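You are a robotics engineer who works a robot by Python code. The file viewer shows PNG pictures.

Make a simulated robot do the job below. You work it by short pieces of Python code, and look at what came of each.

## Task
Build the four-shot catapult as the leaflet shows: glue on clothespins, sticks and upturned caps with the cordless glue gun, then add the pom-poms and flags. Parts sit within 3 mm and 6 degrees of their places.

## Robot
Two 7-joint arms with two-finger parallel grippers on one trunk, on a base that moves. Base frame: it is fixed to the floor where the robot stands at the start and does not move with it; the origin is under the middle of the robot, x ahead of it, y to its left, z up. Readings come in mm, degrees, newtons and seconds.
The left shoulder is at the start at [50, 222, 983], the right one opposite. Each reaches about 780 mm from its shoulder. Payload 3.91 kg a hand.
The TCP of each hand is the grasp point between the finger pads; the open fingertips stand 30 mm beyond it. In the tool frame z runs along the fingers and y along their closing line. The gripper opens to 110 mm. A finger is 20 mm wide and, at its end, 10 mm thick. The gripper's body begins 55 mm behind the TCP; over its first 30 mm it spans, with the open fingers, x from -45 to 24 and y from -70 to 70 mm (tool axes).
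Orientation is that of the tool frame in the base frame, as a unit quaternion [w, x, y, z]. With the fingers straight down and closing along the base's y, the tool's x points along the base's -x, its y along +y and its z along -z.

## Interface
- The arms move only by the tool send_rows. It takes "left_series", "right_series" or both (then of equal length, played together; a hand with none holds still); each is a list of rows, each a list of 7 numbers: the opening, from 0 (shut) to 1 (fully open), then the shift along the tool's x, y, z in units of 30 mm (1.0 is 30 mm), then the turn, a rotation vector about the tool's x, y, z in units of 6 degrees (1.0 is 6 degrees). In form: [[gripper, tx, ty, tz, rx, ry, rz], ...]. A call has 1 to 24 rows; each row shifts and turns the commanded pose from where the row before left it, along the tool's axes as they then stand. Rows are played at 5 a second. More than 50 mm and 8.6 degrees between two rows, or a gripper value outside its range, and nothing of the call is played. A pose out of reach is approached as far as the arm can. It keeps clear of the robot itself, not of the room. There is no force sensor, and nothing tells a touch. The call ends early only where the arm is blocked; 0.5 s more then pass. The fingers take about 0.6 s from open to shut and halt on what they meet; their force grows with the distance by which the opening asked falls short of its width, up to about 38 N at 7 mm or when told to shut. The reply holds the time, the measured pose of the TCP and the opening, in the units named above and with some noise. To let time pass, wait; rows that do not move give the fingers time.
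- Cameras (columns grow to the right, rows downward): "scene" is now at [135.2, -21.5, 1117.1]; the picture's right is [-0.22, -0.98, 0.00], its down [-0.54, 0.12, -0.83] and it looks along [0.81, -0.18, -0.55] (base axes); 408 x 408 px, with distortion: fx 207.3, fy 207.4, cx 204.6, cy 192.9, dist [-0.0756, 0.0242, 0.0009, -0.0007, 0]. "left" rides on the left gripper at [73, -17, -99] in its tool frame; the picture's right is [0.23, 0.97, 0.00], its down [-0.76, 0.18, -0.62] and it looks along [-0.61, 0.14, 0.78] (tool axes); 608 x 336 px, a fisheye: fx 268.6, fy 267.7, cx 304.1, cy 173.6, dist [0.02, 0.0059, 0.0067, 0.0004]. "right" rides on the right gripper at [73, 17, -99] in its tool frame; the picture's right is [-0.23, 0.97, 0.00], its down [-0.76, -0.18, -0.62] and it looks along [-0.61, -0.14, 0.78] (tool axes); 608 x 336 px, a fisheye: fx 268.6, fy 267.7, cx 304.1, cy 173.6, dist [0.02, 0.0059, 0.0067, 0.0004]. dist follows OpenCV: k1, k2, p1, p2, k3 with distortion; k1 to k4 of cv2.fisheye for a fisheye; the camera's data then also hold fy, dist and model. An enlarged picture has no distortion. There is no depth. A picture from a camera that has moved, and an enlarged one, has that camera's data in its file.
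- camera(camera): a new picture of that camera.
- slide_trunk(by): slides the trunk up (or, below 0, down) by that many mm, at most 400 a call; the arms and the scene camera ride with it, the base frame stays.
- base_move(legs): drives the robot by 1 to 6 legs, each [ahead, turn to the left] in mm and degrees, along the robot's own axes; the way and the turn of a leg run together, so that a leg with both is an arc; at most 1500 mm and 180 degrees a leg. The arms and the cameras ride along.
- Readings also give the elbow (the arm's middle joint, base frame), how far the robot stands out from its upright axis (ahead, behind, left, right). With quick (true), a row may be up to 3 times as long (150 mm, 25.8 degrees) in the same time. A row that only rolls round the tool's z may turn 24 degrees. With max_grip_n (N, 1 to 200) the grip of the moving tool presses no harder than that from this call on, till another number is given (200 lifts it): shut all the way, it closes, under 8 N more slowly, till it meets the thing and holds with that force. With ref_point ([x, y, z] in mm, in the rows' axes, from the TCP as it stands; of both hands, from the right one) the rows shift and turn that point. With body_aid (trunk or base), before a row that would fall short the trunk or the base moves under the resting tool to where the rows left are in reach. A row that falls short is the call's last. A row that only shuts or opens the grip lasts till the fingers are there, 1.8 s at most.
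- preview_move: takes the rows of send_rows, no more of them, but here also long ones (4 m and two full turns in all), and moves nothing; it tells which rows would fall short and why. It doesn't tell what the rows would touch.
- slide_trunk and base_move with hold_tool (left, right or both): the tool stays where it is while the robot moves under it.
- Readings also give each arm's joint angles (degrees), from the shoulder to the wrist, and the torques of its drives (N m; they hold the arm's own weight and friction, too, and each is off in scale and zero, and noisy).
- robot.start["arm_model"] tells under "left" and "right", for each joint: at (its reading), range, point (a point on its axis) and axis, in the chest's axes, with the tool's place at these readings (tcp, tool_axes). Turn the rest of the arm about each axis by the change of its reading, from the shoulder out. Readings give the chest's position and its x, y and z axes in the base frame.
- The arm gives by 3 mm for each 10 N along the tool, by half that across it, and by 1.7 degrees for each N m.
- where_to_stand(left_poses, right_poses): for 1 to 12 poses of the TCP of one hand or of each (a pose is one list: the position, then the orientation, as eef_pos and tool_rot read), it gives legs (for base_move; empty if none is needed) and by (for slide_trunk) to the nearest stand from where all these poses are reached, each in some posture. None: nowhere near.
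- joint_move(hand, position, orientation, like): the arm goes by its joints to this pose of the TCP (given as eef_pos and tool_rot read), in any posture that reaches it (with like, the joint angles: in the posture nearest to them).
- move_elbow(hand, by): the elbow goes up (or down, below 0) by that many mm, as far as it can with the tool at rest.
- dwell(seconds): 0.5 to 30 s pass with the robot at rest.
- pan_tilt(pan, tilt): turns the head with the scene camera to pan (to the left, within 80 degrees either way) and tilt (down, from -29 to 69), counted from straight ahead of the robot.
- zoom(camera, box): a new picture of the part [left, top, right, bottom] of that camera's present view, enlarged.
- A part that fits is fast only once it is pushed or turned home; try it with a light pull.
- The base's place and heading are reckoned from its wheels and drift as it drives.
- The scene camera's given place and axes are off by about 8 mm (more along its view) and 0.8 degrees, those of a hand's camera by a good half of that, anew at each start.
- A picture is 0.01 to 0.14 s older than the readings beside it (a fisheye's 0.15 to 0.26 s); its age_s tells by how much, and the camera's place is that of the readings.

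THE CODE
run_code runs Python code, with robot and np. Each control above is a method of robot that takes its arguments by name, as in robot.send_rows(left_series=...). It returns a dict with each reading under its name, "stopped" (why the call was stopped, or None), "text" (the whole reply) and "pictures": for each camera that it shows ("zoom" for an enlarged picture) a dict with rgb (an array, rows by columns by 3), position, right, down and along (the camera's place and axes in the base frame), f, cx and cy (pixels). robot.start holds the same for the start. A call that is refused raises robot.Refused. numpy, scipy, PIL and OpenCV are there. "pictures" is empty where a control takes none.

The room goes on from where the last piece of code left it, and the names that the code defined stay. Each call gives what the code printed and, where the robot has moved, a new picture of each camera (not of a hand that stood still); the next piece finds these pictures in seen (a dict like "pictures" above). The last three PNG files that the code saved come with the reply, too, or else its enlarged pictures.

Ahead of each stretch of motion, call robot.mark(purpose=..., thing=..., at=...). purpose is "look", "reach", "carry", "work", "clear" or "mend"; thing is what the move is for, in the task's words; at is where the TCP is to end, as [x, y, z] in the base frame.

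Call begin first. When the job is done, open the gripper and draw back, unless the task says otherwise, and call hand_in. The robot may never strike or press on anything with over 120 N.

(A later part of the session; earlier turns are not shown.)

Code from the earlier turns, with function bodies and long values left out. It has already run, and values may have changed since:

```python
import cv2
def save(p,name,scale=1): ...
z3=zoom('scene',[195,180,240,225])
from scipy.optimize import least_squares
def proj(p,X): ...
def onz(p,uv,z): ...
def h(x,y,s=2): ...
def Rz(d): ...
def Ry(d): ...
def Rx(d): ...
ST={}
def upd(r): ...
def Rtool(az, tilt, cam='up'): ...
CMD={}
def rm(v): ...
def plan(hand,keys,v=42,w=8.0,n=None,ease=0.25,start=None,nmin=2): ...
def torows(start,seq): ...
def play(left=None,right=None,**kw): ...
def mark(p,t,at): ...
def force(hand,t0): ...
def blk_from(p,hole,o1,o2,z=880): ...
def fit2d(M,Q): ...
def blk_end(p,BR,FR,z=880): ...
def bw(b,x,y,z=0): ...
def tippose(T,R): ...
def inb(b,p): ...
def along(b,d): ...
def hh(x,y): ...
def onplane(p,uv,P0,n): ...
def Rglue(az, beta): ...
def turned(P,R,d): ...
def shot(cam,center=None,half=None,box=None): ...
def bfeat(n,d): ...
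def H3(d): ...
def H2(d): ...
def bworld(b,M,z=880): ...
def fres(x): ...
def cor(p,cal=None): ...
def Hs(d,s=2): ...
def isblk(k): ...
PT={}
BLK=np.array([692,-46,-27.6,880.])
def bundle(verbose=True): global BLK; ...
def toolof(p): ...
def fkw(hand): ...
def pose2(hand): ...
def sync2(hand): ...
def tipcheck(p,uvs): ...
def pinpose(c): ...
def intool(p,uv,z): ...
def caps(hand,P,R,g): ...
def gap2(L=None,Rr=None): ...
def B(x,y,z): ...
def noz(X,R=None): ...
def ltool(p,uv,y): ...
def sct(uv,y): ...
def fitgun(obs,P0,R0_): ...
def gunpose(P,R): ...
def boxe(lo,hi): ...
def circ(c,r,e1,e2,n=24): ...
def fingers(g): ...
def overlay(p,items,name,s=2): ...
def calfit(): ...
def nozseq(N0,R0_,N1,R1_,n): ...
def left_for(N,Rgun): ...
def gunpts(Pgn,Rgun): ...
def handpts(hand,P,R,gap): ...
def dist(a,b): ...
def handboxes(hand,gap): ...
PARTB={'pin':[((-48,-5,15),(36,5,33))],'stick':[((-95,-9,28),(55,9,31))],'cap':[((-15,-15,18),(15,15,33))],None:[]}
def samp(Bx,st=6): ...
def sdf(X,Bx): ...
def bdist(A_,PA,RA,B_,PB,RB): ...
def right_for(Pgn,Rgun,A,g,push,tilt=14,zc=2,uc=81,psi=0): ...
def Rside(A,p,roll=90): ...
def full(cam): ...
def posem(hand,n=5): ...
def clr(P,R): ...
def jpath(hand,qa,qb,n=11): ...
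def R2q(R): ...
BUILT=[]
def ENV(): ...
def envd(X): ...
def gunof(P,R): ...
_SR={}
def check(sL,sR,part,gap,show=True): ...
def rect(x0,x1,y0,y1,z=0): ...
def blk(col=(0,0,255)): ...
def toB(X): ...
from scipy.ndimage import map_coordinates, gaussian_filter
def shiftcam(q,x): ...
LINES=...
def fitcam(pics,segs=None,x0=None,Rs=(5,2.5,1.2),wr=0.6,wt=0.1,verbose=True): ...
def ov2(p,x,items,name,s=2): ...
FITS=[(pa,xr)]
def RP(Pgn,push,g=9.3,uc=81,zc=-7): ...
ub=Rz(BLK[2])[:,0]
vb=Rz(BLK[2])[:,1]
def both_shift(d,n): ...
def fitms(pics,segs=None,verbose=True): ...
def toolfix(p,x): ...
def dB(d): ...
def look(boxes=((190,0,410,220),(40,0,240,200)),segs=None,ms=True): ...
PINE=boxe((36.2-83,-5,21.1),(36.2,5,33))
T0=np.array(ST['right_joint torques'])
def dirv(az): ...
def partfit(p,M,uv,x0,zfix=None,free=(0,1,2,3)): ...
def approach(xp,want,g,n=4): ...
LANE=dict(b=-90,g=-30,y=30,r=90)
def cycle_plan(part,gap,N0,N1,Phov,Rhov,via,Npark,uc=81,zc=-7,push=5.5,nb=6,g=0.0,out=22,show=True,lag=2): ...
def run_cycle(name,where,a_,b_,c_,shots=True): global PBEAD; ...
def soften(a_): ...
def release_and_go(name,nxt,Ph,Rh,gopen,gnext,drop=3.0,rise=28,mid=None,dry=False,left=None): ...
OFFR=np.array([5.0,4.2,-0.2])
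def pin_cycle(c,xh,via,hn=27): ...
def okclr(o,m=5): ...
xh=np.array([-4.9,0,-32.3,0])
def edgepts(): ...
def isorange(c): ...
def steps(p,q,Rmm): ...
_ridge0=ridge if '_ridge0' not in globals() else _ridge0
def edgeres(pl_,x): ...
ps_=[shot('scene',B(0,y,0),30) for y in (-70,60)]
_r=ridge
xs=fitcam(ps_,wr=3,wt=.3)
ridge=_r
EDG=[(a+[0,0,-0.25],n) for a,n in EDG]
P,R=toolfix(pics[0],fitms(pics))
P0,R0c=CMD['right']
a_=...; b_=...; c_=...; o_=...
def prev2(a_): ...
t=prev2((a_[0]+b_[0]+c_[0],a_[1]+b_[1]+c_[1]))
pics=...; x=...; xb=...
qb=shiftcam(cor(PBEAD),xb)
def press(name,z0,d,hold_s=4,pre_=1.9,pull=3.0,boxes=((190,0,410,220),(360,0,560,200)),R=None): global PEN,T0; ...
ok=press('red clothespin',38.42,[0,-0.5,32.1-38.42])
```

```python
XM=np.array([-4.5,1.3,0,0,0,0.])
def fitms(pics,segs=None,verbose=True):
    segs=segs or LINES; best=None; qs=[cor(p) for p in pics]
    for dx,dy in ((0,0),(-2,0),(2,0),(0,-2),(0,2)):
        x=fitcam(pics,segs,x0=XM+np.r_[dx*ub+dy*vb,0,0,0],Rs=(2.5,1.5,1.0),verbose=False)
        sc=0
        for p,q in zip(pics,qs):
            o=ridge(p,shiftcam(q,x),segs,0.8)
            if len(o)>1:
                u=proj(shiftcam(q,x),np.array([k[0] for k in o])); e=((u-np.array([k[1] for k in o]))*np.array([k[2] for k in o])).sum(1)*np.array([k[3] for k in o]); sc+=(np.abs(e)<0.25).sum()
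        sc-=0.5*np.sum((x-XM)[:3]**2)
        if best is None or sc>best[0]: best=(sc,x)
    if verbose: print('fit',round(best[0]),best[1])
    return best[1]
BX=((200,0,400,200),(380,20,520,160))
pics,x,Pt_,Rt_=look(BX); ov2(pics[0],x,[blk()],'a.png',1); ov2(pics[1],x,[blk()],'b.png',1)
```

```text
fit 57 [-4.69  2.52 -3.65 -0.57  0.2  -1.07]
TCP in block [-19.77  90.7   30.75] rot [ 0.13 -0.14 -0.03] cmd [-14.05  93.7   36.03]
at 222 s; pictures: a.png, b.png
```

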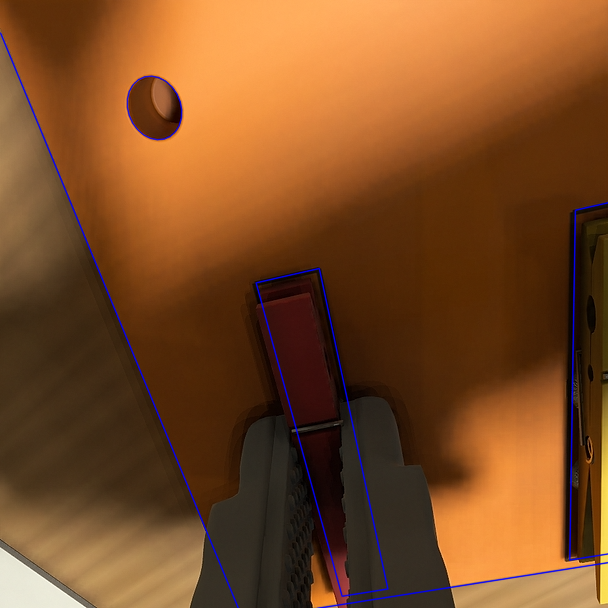

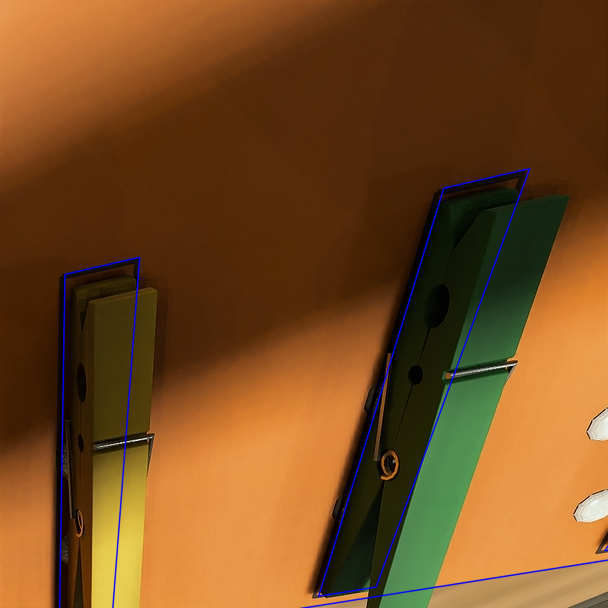

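```python
import glob,os
print(os.getcwd(),sorted(glob.glob('*.png'))[:80])
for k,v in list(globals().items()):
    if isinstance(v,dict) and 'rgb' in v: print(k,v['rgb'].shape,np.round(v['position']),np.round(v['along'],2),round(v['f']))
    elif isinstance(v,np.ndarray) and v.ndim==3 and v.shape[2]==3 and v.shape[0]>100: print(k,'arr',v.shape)
print({k:np.round(v,1).tolist() for k,v in PT.items()})
```

```text
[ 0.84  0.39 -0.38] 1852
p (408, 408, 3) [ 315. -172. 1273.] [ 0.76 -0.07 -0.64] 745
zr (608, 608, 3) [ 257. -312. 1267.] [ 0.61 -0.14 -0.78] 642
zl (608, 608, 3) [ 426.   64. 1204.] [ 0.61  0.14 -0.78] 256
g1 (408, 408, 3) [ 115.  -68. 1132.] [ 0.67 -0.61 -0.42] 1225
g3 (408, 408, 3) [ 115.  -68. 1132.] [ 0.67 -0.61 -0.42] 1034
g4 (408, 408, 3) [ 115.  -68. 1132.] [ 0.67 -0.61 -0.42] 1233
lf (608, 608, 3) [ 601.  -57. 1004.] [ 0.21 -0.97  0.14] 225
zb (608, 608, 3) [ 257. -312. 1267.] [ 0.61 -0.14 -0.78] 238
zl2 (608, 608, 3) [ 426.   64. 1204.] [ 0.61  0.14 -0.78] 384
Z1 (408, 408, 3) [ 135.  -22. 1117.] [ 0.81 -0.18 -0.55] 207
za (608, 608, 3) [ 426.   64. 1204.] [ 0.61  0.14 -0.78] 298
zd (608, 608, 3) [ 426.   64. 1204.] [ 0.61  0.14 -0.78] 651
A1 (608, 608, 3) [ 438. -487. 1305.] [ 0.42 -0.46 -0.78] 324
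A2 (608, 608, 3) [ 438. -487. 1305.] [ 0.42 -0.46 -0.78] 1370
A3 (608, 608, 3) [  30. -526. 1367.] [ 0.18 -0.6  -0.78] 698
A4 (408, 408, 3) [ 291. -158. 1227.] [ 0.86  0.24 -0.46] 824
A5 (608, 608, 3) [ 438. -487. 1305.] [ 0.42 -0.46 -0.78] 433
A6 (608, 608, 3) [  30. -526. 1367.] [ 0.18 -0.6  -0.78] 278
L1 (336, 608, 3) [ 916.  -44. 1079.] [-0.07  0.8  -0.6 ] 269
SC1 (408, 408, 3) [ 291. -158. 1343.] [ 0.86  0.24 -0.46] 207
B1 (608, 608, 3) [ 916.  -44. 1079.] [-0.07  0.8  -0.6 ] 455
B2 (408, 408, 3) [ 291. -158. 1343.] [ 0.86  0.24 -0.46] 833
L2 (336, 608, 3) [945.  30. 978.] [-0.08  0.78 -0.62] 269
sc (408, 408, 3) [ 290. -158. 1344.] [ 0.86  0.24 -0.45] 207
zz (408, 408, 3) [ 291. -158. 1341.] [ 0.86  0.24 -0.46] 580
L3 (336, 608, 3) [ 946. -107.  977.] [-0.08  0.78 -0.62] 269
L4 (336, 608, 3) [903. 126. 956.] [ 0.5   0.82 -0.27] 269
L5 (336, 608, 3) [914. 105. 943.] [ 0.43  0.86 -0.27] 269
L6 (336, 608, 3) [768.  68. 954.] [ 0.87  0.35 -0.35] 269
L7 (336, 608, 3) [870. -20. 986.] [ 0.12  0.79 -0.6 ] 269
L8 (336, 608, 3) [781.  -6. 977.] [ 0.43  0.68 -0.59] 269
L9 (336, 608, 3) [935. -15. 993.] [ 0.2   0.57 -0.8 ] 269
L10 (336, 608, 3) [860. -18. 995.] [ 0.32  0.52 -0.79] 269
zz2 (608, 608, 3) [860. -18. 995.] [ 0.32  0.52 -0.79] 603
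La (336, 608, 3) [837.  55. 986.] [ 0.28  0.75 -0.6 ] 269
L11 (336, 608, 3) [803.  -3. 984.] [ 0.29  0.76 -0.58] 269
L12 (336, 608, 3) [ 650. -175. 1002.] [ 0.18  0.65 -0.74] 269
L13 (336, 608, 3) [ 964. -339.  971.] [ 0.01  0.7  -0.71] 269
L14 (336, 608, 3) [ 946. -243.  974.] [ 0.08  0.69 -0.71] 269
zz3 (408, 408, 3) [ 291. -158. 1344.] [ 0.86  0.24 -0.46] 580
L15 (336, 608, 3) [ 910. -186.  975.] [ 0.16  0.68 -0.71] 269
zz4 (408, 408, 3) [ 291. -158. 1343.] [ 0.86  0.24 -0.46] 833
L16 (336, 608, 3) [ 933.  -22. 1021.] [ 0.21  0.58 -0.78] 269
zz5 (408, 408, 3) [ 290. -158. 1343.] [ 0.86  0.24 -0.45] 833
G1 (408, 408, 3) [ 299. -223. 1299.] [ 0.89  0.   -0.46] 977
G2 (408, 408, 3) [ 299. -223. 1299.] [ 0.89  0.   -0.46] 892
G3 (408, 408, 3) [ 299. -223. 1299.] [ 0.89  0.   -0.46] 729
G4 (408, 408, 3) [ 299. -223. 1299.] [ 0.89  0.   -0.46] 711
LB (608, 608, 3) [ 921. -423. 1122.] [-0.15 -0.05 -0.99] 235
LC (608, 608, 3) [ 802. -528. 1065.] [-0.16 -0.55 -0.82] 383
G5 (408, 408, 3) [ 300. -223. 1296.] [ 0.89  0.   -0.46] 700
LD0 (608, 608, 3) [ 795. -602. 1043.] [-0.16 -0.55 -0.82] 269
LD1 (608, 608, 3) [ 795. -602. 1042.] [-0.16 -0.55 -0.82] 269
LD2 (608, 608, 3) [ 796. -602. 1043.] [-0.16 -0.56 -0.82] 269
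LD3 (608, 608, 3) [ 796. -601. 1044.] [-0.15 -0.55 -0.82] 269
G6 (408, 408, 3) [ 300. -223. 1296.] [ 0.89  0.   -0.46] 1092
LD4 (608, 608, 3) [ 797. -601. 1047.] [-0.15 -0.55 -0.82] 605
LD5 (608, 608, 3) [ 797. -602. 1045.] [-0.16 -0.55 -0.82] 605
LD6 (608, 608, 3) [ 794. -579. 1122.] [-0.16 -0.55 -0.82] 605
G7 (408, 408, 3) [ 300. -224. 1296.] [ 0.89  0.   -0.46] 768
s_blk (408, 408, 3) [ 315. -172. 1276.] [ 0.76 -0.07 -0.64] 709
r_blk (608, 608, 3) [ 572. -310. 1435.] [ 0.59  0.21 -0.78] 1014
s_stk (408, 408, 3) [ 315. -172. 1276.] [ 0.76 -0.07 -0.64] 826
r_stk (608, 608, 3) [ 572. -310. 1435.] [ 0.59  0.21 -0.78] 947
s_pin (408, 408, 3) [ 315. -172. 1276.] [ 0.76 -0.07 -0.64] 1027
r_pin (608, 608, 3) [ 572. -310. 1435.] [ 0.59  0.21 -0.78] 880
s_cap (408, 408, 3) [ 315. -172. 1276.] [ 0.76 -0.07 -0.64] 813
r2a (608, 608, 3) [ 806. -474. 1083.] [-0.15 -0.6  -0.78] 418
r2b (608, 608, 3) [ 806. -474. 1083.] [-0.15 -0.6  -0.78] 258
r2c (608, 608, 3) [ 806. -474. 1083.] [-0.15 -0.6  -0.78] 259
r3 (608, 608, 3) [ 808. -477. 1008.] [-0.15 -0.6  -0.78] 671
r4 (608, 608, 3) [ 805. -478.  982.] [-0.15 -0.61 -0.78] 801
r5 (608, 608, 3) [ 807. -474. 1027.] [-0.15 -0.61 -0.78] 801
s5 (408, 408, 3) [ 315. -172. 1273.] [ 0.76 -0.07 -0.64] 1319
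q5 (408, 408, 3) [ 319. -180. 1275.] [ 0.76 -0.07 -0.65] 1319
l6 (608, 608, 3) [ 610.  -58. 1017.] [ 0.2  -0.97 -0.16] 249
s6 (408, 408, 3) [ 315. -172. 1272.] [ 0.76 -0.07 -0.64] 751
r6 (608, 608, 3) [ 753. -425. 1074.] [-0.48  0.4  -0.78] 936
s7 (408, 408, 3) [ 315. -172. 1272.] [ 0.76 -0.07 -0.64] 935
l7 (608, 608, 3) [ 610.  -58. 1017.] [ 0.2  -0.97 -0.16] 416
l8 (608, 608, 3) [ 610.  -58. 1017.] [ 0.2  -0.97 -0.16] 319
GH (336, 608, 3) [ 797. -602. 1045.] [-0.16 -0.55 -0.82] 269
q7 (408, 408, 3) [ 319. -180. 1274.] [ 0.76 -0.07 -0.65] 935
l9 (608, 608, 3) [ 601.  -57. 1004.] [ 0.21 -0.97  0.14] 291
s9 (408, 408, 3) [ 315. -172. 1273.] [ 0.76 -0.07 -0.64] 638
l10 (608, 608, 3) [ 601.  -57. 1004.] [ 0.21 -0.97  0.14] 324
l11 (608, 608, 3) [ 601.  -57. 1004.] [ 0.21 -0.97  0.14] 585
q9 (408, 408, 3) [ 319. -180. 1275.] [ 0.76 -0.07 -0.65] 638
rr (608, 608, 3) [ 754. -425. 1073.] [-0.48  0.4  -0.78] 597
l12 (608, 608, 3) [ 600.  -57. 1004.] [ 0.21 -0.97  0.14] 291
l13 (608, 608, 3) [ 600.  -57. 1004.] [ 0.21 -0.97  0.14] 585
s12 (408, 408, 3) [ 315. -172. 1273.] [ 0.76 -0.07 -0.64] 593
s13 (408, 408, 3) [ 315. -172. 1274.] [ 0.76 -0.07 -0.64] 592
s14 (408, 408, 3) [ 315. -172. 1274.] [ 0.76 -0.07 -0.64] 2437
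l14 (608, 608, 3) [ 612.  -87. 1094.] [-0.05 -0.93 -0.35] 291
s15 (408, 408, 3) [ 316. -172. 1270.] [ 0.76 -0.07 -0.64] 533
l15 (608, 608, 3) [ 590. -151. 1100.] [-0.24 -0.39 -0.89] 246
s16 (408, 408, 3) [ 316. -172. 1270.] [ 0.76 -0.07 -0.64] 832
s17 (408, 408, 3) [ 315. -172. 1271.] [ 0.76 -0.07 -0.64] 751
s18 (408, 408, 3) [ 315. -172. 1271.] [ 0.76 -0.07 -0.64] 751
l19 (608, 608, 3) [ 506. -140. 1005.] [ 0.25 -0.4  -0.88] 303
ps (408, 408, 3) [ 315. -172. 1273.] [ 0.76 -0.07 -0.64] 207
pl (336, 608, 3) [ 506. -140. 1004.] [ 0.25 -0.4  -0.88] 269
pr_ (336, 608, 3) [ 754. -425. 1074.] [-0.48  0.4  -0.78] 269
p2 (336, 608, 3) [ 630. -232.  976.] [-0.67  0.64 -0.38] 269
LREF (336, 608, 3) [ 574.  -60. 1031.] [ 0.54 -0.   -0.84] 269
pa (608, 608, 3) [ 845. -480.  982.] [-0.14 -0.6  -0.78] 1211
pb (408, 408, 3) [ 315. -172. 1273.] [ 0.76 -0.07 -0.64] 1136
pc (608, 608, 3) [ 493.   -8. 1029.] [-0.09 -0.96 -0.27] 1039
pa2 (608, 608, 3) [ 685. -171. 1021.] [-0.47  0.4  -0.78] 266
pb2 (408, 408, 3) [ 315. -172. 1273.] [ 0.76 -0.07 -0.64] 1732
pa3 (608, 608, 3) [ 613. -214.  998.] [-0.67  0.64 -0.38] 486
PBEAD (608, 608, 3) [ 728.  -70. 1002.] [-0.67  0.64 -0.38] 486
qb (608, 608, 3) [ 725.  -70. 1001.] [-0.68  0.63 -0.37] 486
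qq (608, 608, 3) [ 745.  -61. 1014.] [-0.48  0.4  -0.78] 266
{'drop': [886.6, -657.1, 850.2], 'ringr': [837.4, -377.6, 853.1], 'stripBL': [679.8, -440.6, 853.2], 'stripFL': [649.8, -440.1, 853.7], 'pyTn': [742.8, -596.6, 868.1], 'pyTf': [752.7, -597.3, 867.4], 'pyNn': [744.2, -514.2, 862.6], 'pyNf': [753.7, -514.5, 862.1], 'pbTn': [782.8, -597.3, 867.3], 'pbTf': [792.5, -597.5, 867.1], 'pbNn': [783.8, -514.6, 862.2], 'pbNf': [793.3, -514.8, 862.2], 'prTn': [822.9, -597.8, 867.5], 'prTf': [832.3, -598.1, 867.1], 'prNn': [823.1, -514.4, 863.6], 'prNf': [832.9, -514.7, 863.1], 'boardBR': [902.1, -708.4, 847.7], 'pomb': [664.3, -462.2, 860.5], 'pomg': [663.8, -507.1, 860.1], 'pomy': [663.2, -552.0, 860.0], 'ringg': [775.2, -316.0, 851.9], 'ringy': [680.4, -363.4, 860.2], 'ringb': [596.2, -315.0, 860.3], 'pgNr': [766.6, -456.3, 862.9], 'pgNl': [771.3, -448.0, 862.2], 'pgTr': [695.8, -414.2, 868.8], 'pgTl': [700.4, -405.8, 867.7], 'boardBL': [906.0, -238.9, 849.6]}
at 222 s; pictures: none, as the robot has not moved
```

```python
c_=[(k,v) for k,v in list(globals().items()) if isinstance(v,dict) and 'rgb' in v and v['f']>400 and v['position'][0]<450 and v['along'][1]>0.1]
for k,v in c_: print(k,np.round(v['position']),np.round(v['along'],2),round(v['f']),v['rgb'].shape)
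th=[cv2.resize(np.ascontiguousarray(v['rgb']).astype(np.uint8),(300,300)) for k,v in c_]
for t_,(k,v) in zip(th,c_): cv2.putText(t_,k,(5,20),0,.7,(255,0,0),2)
th+=[np.zeros((300,300,3),np.uint8)]*(-len(th)%4); save(np.vstack([np.hstack(th[i:i+4]) for i in range(0,len(th),4)]),'a.png')
print([f for f in sorted(glob.glob('*.png')) if 'zoom' not in f][:100])
```

```text
z1 [ 133.   43. 1137.] [ 0.84  0.39 -0.38] 2072 (408, 408, 3)
z2 [ 133.   43. 1137.] [ 0.84  0.39 -0.38] 2086 (408, 408, 3)
z3 [ 133.   43. 1137.] [ 0.84  0.39 -0.38] 1874 (408, 408, 3)
z4 [ 133.   43. 1137.] [ 0.84  0.39 -0.38] 1874 (408, 408, 3)
z5 [ 133.   43. 1137.] [ 0.84  0.39 -0.38] 738 (408, 408, 3)
z6 [ 133.   43. 1137.] [ 0.84  0.39 -0.38] 1852 (408, 408, 3)
zd [ 426.   64. 1204.] [ 0.61  0.14 -0.78] 651 (608, 608, 3)
A4 [ 291. -158. 1227.] [ 0.86  0.24 -0.46] 824 (408, 408, 3)
B2 [ 291. -158. 1343.] [ 0.86  0.24 -0.46] 833 (408, 408, 3)
zz [ 291. -158. 1341.] [ 0.86  0.24 -0.46] 580 (408, 408, 3)
zz3 [ 291. -158. 1344.] [ 0.86  0.24 -0.46] 580 (408, 408, 3)
zz4 [ 291. -158. 1343.] [ 0.86  0.24 -0.46] 833 (408, 408, 3)
zz5 [ 290. -158. 1343.] [ 0.86  0.24 -0.45] 833 (408, 408, 3)
['a.png', 'b.png', 'c.png', 'l.png', 'r.png', 's.png']
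at 222 s; pictures: a.png
```

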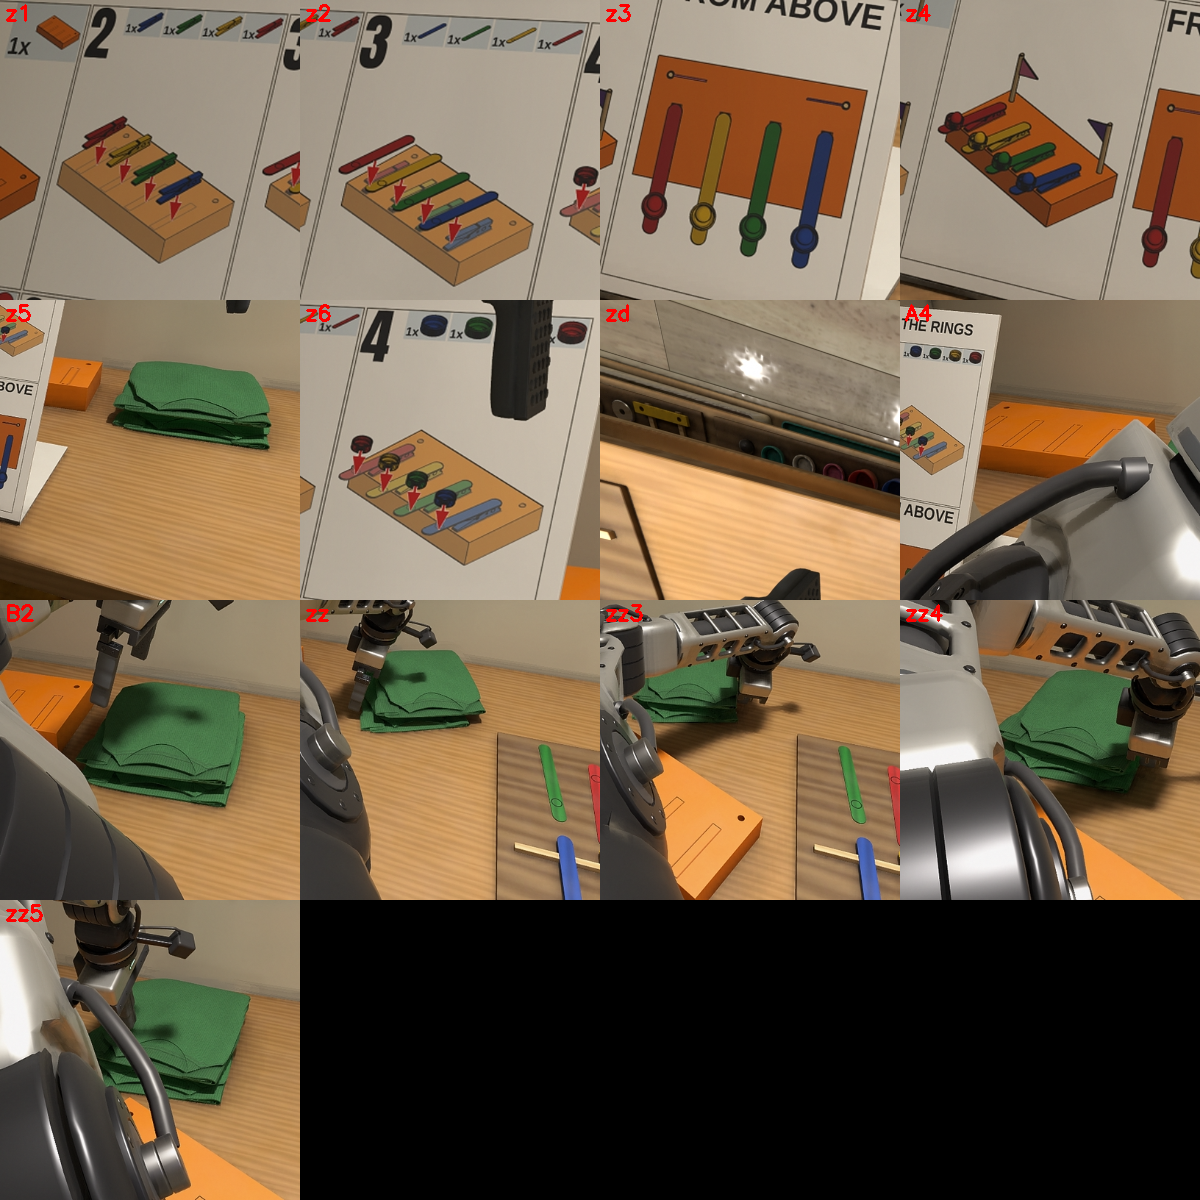

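```python
save(z3,'a.png',3)
```

```text
at 222 s; pictures: a.png
```

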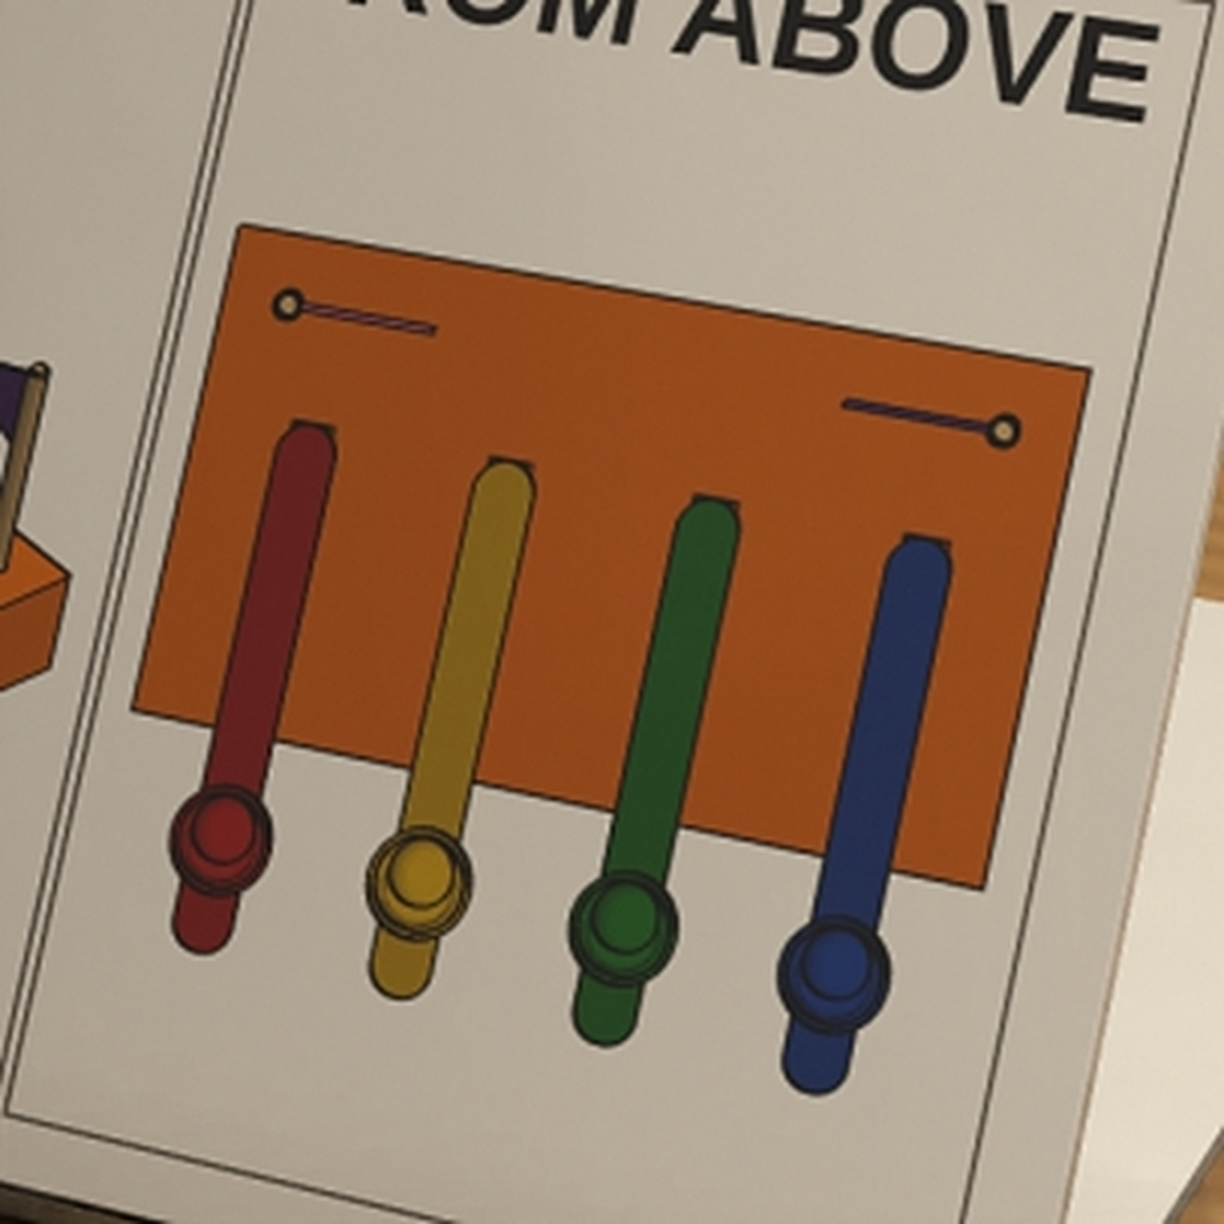

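```python
src=np.float32([(240,225),(1091,369),(984,889),(132,709)]); dst=np.float32([(70,125),(70,-125),(-70,-125),(-70,125)])
Hm=cv2.getPerspectiveTransform(src,dst)
pts={'holeL':(287,304),'holeR':(1003,431),'r tip':(312,424),'y tip':(511,460),'g tip':(715,498),'b tip':(925,537),'r end':(197,953),'y end':(395,998),'g end':(600,1046),'b end':(809,1094),'r cap':(221,841),'y cap':(419,884),'g cap':(623,928),'b cap':(834,975),'penL':(437,330),'penR':(842,403)}
for k,v in pts.items(): print(k,cv2.perspectiveTransform(np.float32([[v]]),Hm)[0,0])
```

```text
holeL [ 50.14 105.54]
holeR [  49.71 -104.96]
r tip [18.1  90.17]
y tip [18.3  29.78]
g tip [ 18.21 -30.2 ]
b tip [ 18.14 -89.93]
r end [-132.15   89.63]
y end [-131.98   29.6 ]
g end [-132.18  -30.62]
b end [-132.14  -89.95]
r cap [-100.62   89.85]
y cap [-100.43   29.8 ]
g cap [-100.17  -30.05]
b cap [-100.29  -90.  ]
penL [50.21 59.44]
penR [ 49.65 -59.74]
at 222 s; pictures: none, as the robot has not moved
```

```python
BUILT.append(((-66,85,0),(18,95,17)))
Ph=np.array([659.5+2,-315+2.5,860.3+26+30]); Rh=Rtool(0,0,'up')
P0,R0c=CMD['right']; Pd=P0+[0,0,-3.3]
mid=[(Pd+[-8,-80,52],Rtool(-21,0,'up'),.28),(Ph+[5,55,38],Rtool(-3,0,'up'),.28)]
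_=release_and_go('red clothespin','blue stick',Ph,Rh,.24,.28,drop=3.3,mid=mid)
pb=shot('scene',B(-24,10,10),44); overlay(pb,[blk()],'b.png',2)
pa=shot('right',box=(180,0,420,240)); save(pa,'a.png',2)
```

```text
end q [ 86.  86. -95. 124. -95.  83.  70.] 0.0
min clr [ 65.  34.  34.  85. 134.  85.  75. 152. 113.]
12 every row is in reach
right t 222.7 at [715.3  41.  912.3] err [-2.01 -1.35 -0.3 ] rot err [ 0.2 -0.3  0.1] gap 26.2 q [81.5, 14.3, -83.1, 58.1, -99.7, 89.4, 102.7] elb [626.7, -235.2, 1107.3]
right t 225.4 at [ 658.4 -317.7  915. ] err [-3.1 -5.2 -1.3] rot err [ 0.1 -0.2  0.5] gap 30.0 q [71.5, 87.1, -80.1, 123.6, -95.7, 83.2, 68.9] elb [538.7, -577.6, 1140.9]
at 225 s; pictures: scene, right, b.png, a.png
```

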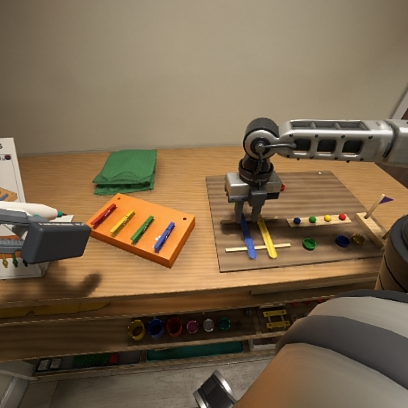

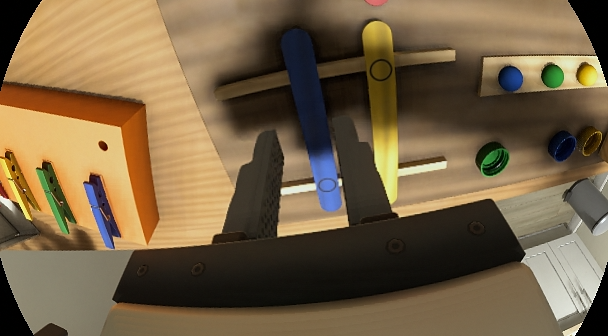

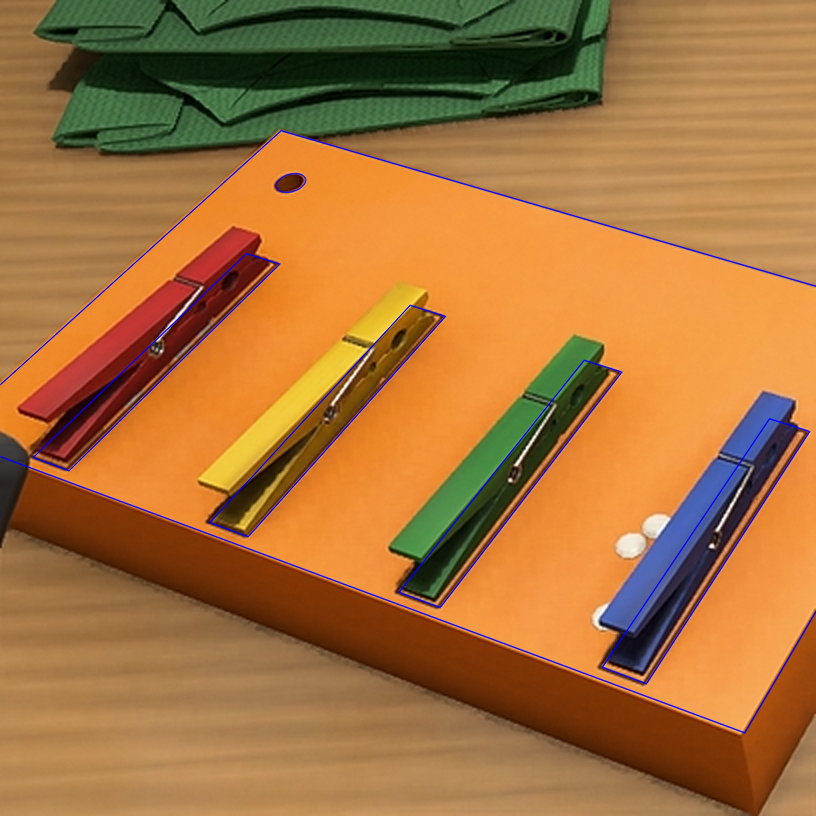

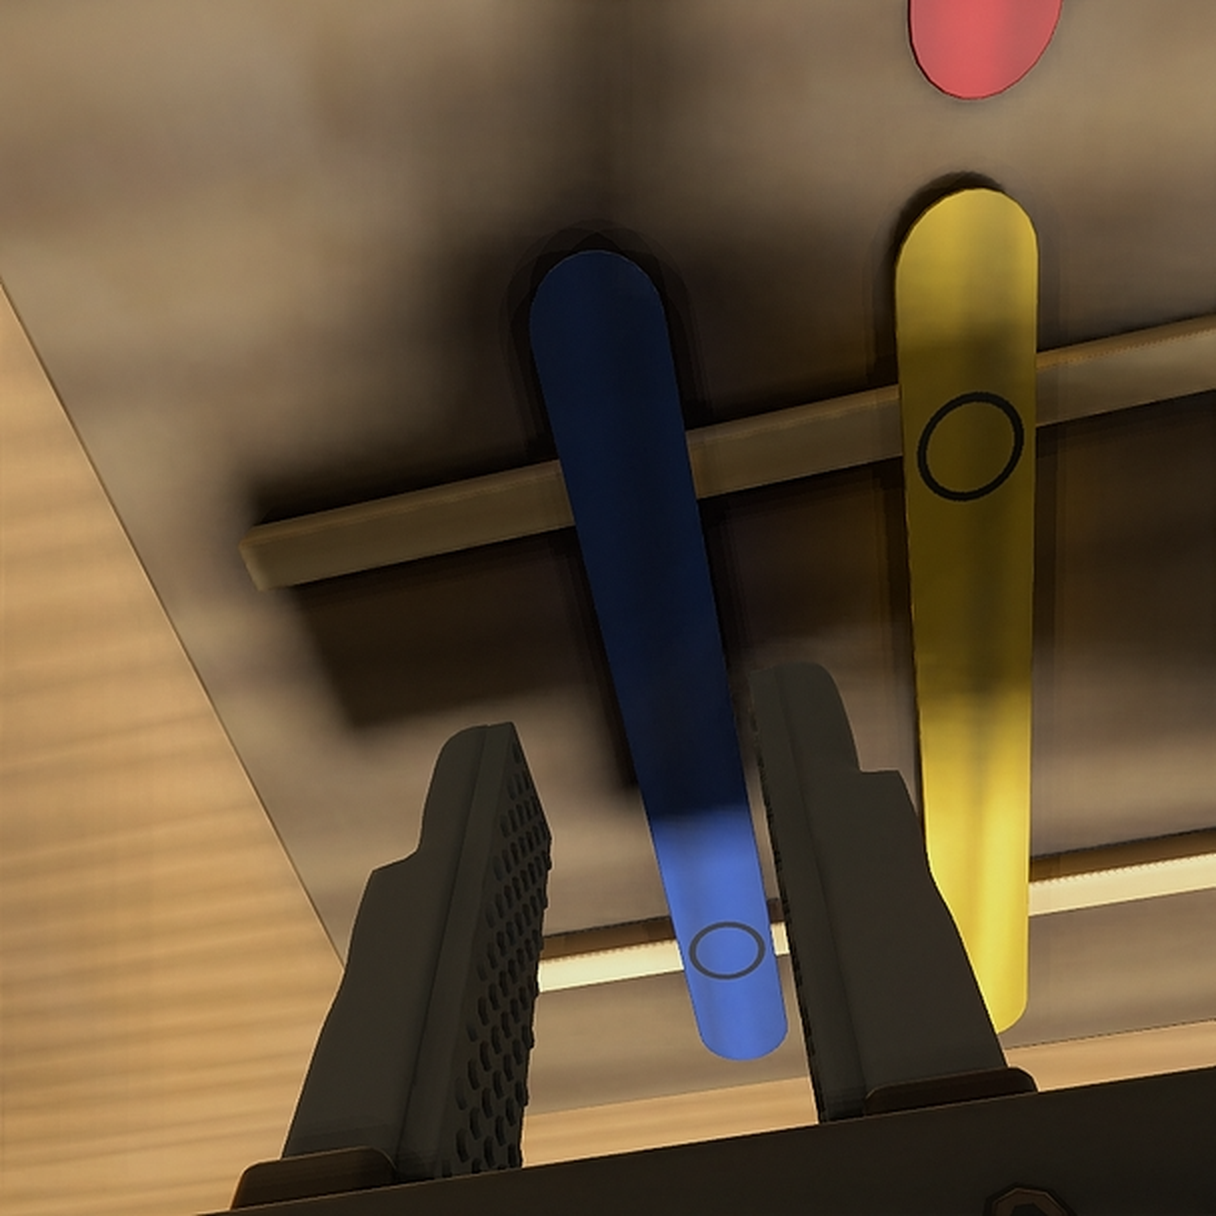

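```python
def partness(p,c):
    key='_pn'+c
    if key not in p:
        a=gaussian_filter(p['rgb'].astype(float),(0.6,0.6,0)); r_,g_,b_=a[...,0],a[...,1],a[...,2]; s_=r_+g_+b_+25
        p[key]={'b':(b_-r_)/s_+.1,'g':(g_-r_)/s_+.1,'r':(r_-g_)/s_*.9-.03,'y':(np.minimum(r_,g_*1.1)-b_)/s_-.07}[c]
    return p[key]
def stadium(L=150,W=18):
    E=[]; a=L/2-W/2
    for x in np.arange(-a+2,a,5.): E+=[((x,W/2,0),(0,1,0)),((x,-W/2,0),(0,-1,0))]
    for t in np.arange(-75,76,12.5): d=dirv(t); E+=[((a,0,0)+W/2*d,d),((-a,0,0)-W/2*d,-d)]
    return [(np.array(u,float),np.array(v,float)) for u,v in E]
def contourfit(p,c,E,x0,free=(0,1,2,3),frame=None,Rs=(6,3,1.5,1.0),grow=False,thr=0.07,prior=None,q=None,name=None,verbose=True):
    """x=(x,y,z,yaw,pitch,roll,grow) of the part in the upright hand's frame (or in frame=(P,F))"""
    if frame is None: P,R=toolof(p); F=R@np.diag([1,-1,-1.])
    else: P,F=frame
    q=q or cor(p); pn=partness(p,c); H_,W_=pn.shape; x=np.zeros(7); x[:len(x0)]=x0; xi=x.copy(); free=list(free)+([6] if grow else [])
    Ea=np.array([e[0] for e in E]); En=np.array([e[1] for e in E])
    def W(x,Ea,En): Rr=F@Rz(x[3])@Ry(x[4])@Rx(x[5]); return (Ea+x[6]*En)@Rr.T+P+F@x[:3],En@Rr.T
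    for Rmm in Rs:
        X,Nn=W(x,Ea,En); ob=[]; t=np.arange(-Rmm-1,Rmm+1.01,0.1)
        for j,(xx,nn) in enumerate(zip(X,Nn)):
            u=proj(q,xx+np.outer(t,nn))
            if u.min()<1 or u[:,0].max()>W_-2 or u[:,1].max()>H_-2: continue
            pr=map_coordinates(pn,[u[:,1],u[:,0]],order=1); k=5; g_=pr[:-2*k]-pr[2*k:]; g_[:3]=0; g_[-3:]=0; i=g_.argmax()
            if g_[i]<thr or pr[i]<0.13: continue
            dd=np.clip(-np.diff(pr[max(0,i-2):i+2*k+3]),0,None)**2; tc=(dd*(t[max(0,i-2):max(0,i-2)+len(dd)]+.05)).sum()/dd.sum()
            uc=proj(q,xx+tc*nn); tg=proj(q,xx+tc*nn+np.cross(nn,F[:,2]))-uc; ob.append((j,uc,np.array([-tg[1],tg[0]])/np.linalg.norm(tg),np.linalg.norm(xx-q['position'])/q['f']))
        J=[o[0] for o in ob]; U=np.array([o[1] for o in ob]); Nr=np.array([o[2] for o in ob]); S=np.array([o[3] for o in ob])
        def f(v):
            y=x.copy(); y[free]=v; e=((proj(q,W(y,Ea[J],En[J])[0])-U)*Nr).sum(1)*S
            return np.r_[e,((y-xi)*(0.02 if prior is None else np.array(prior)))[free]]
        so=least_squares(f,x[free],loss='cauchy',f_scale=max(0.25,Rmm/6)); x[free]=so.x
    if verbose: print('contour',c,'n',len(ob),'x',x,'mad',round(np.median(np.abs(so.fun[:len(ob)])),3),'world',P+F@x[:3])
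    if name:
        im=np.ascontiguousarray(p['rgb']).astype(np.uint8).copy()
        for u in proj(q,W(x,Ea,En)[0]): cv2.circle(im,tuple(np.int32(u*16)),24,(255,255,255),-1,cv2.LINE_AA,4)
        save(im,name)
    return x
STK=stadium()
xs1=contourfit(pa,'b',STK,[-20,0,-55,0],grow=True,name='a.png')
xs2=contourfit(pa,'y',STK,[-20,-46,-55,0],grow=True)
q=cor(pa); P,R=toolof(pa); F=R@np.diag([1,-1,-1.])
for xx,uv in ((xs1,(727,950)),(xs2,(971,446))): print('ring',Rz(-xx[3])@((onplane(q,h(*uv),P+F@xx[:3],F[:,2])-P)@F-xx[:3]))
```

```text
contour b n 78 x [-17.17  -3.82 -57.69  -0.52   0.     0.     0.05] mad 0.077 world [ 643.36 -320.01  858.71]
contour y n 61 x [-20.67 -51.01 -56.82  -0.33   0.     0.     0.27] mad 0.174 world [ 640.26 -367.23  859.37]
ring [-44.09  -0.09  -0.  ]
ring [44.36 -0.39  0.  ]
at 225 s; pictures: a.png
```

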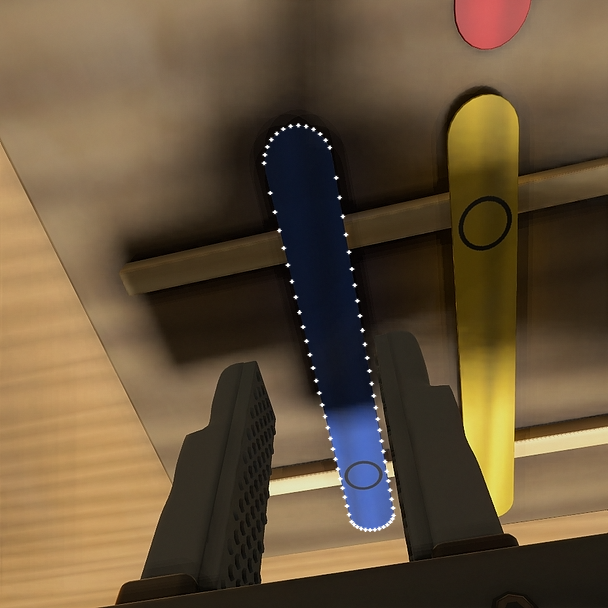

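```python
s=approach(xs1,[-20,0,-26,0],.25); s+=[(s[-1][0],s[-1][1],0.0)]
mark('reach','blue stick',s[-1][0]); r=play(right=s)
pa=shot('right',box=(180,0,420,240)); xh=contourfit(pa,'b',STK,[-20,0,-26,0],name='a.png',prior=[.02,.02,.3,.02,1,1,1])
```

```text
right t 227.0 at [ 662.9 -318.2  884.8] err [-1.43 -1.7   0.19] rot err [ 0.1 -0.1  0.2] gap 16.9 q [67.8, 86.0, -82.5, 121.4, -99.1, 78.3, 69.2] elb [543.5, -574.1, 1134.7]
contour b n 46 x [-20.5   -0.36 -24.08   0.16   0.     0.     0.  ] mad 0.081 world [ 642.36 -318.87  861.13]
at 227 s; pictures: scene, right, a.png
```

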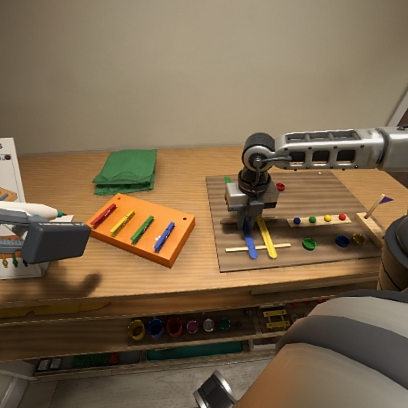

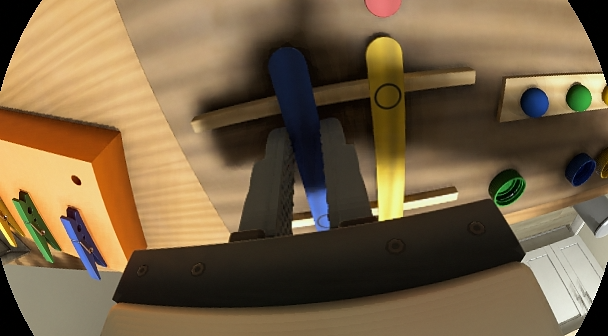

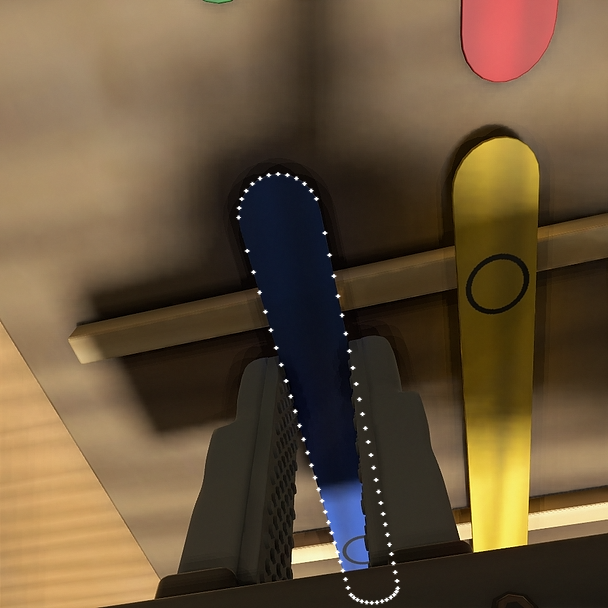

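```python
PINY=dict(b=-89.5,g=-29.5,y=29.5,r=90.4); SL_=3.2
RST=Rz(BLK[2])@Ry(SL_)@Rtool(0,0,'up')
def stick_target(c,xh):
    F=RST@np.diag([1,-1,-1.]); return B(-57,(PINY[c]+LANE[c])/2,18.1)-F@np.array(xh[:3])
def stick_cycle(c,xh,via,hn=23,show=True,**kw):
    y=PINY[c]-0.6; Phov=stick_target(c,xh)+[0,0,7]+dB(OFFR)
    PARTB['stick']=[((xh[0]-75,-9,-xh[2]-.5),(xh[0]+75,9,-xh[2]+2.5))]; _SR.clear()
    a_,b_,c_,o_=cycle_plan('stick',17,B(-37,y,15+hn),B(-9,y,13.5+hn),Phov,RST,via,B(-125,min(y+45,100),92),nb=5,show=show,**kw)
    return soften(a_),b_,c_,o_
xh[2]=-25.3; P0,R0c=CMD['right']
a_,b_,c_,o_=stick_cycle('b',xh,[(P0+[0,0,35],None,0),(P0+[0,25,75],Rtool(-10,0,'up'),0)])
```

```text
gun-env      67  71  73  74  72  69  68  66  54  34  22  19  17  17  17  17  16  16  16  23  42  61  75  87  94  94  94
fing-env     25  52  86  88  82  79  74  62  55  58  58  58  58  58  57  54  50  49  49  49  49  50  47  31  19   8   2
part-env     27  54  89  93  85  76  69  52  40  38  38  38  38  38  38  38  38  37  37  37  37  38  37  31  13   6   2
fing-gun     99  99  99  99  99  99  99  62  30  15  15  14  12  12  12  12  12  12  12  15  13  45  73  90  94  90  87
fing-trig    99  99  99  99  99  99  99  88  54  18   2  -2  -4  -4  -4  -4  -4  -4  -4   5  29  71  99  99  99  99  99
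part-gun     99  99  99  99  99  60  20  11  24  23  19  18  17  17  17  17  17  17  17  20  27  20  22  56  54  60  66
body-gun     99  99  99  99  99  99  93  55  31  23  23  23  23  23  23  23  23  23  23  23  22  36  70  89  81  64  56
fing-Lhand   99  99  99  99  99  99  67  33  16  14  10   9   8   8   8   8   8   8   8  11  18  21  59  95  99  99  99
body-Lhand   99  99  99  99  99  99  99  76  40  20  17  17  17  17  17  17  17  17  17  17  22  56  99  99  99  99  99
rows 13 6 8 track err 0.0 0.0 [ 64.  35. -54. 135.  90. -70. -73.] [ 87.  47. -92. 112. -91.  85. 124.]
at 227 s; pictures: none, as the robot has not moved
```

```python
_check0=check if '_check0' not in globals() else _check0
def check(sL,sR,part,gap,show=True):
    o=_check0(sL,sR,part,gap,show=False); o2=_check0(sL,[(x[0]-dB(OFFR),x[1],x[2]) for x in sR],part,gap,show=False); o[:,1:3]=o2[:,1:3]
    if show:
        for nm,c_ in zip(['gun-env','fing-env','part-env','fing-gun','fing-trig','part-gun','body-gun','fing-Lhand','body-Lhand'],o.T): print('%-11s'%nm,' '.join('%3d'%min(99,round(x)) for x in c_))
    return o
BUILT[:]=[b for y in LANE.values() for b in (((-66,y-5,0),(-30,y+5,16.6)),((-30,y-5,0),(18,y+5,14.7)))]
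a_,b_,c_,o_=stick_cycle('b',xh,[(P0+[0,0,35],None,0),(P0+[3,25,72],Rtool(-10,0,'up'),0)],uc=84,lag=3)
t=prev2((a_[0]+b_[0]+c_[0],a_[1]+b_[1]+c_[1])); print(t)
if okclr(o_,3.5) and 'every row' in t:
    run_cycle('blue stick','the blue clothespin',a_,b_,c_)
    xb=fitms([PBEAD]); ov2(PBEAD,xb,[blk()],'b.png',1)
    pics,x,Pt_,Rt_=look(((190,0,410,220),(40,0,240,200))); ov2(pics[0],x,[blk()],'a.png',2)
```

```text
gun-env      67  71  73  74  73  69  68  66  55  35  23  19  18  18  17  17  18  18  18  26  42  62  75  87  94  94  94
fing-env     25  52  84  88  83  79  75  63  57  61  61  61  61  61  60  57  53  51  51  51  51  51  48  33  19   9   4
part-env     27  54  86  91  85  77  70  53  41  39  39  39  39  39  39  39  38  38  38  38  38  39  38  33  16   8   4
fing-gun     99  99  99  99  99  99  99  62  31  18  18  14  12  12  12  12  12  12  12  18  16  45  71  89  94  90  87
fing-trig    99  99  99  99  99  99  99  88  54  18   2  -2  -4  -4  -4  -4  -4  -4  -4   5  29  71  99  99  99  99  99
part-gun     99  99  99  99  99  60  20  14  24  23  19  18  17  17  17  17  17  17  17  20  27  23  24  57  54  60  66
body-gun     99  99  99  99  99  99  93  55  31  23  23  23  23  23  23  23  23  23  23  23  22  37  70  89  81  64  56
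fing-Lhand   99  99  99  99  99  99  66  33  17  15  11   9   9   9   9   9   9   9   9  12  18  21  59  95  99  99  99
body-Lhand   99  99  99  99  99  99  99  76  40  20  17  17  17  17  17  17  17  17  17  17  22  56  99  99  99  99  99
rows 13 6 8 track err 0.0 0.0 [ 64.  35. -54. 135.  90. -70. -73.] [ 87.  47. -93. 112. -91.  85. 124.]
every row is in reach
left t 230.2 at [ 491.  -128.9 1007.3] err [-1.08 -1.05  1.89] rot err [ 0.1 -0.2  0.2] gap 26.7 q [41.2, 4.9, -50.3, 122.9, 60.4, -88.3, -79.3] elb [278.0, 150.2, 935.2]
right t 230.2 at [ 536.7 -141.   962.6] err [-1.78 -4.1  -0.77] rot err [-0.1 -0.1  0.2] gap 16.9 q [74.3, 63.2, -77.1, 125.3, -72.5, 74.8, 125.7] elb [611.3, -482.2, 1114.6]
left t 231.9 at [ 516.4 -139.9 1004.9] err [-0.62  0.67  0.99] rot err [ 0.3 -0.3  0.1] gap 26.7 q [43.1, 1.7, -51.7, 116.9, 59.2, -86.3, -80.9] elb [296.3, 138.5, 943.0]
right t 231.9 at [ 560.6 -152.5  962.1] err [-2.82 -2.88  0.23] rot err [-0.2 -0.1  0.2] gap 16.9 q [73.8, 65.5, -76.3, 121.3, -70.5, 76.9, 119.8] elb [607.9, -493.3, 1114.3]
left t 234.1 at [ 434.3  -49.3 1058.3] err [ 0.17 -1.52 -1.11] rot err [ 0.1 -0.3 -0. ] gap 26.7 q [44.7, 17.4, -34.7, 134.7, 79.9, -95.2, -75.6] elb [248.7, 209.0, 956.8]
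right t 234.1 at [ 619.7 -110.5  929.1] err [-2.01 -0.79  0.22] rot err [-0.1 -0.2  0.1] gap 16.9 q [80.1, 47.3, -84.1, 111.5, -94.3, 89.6, 123.3] elb [639.0, -404.3, 1113.9]
fit 58 [-4.1   2.26  1.52 -2.25  0.25  1.51]
fit 102 [-4.88  0.45  0.65 -0.8   0.5  -0.22]
TCP in block [-34.72 -87.82  48.92] rot [-0.25  2.88  0.05] cmd [-30.12 -85.19  49.02]
at 234 s; pictures: scene, right, left, b.png, a.png
```

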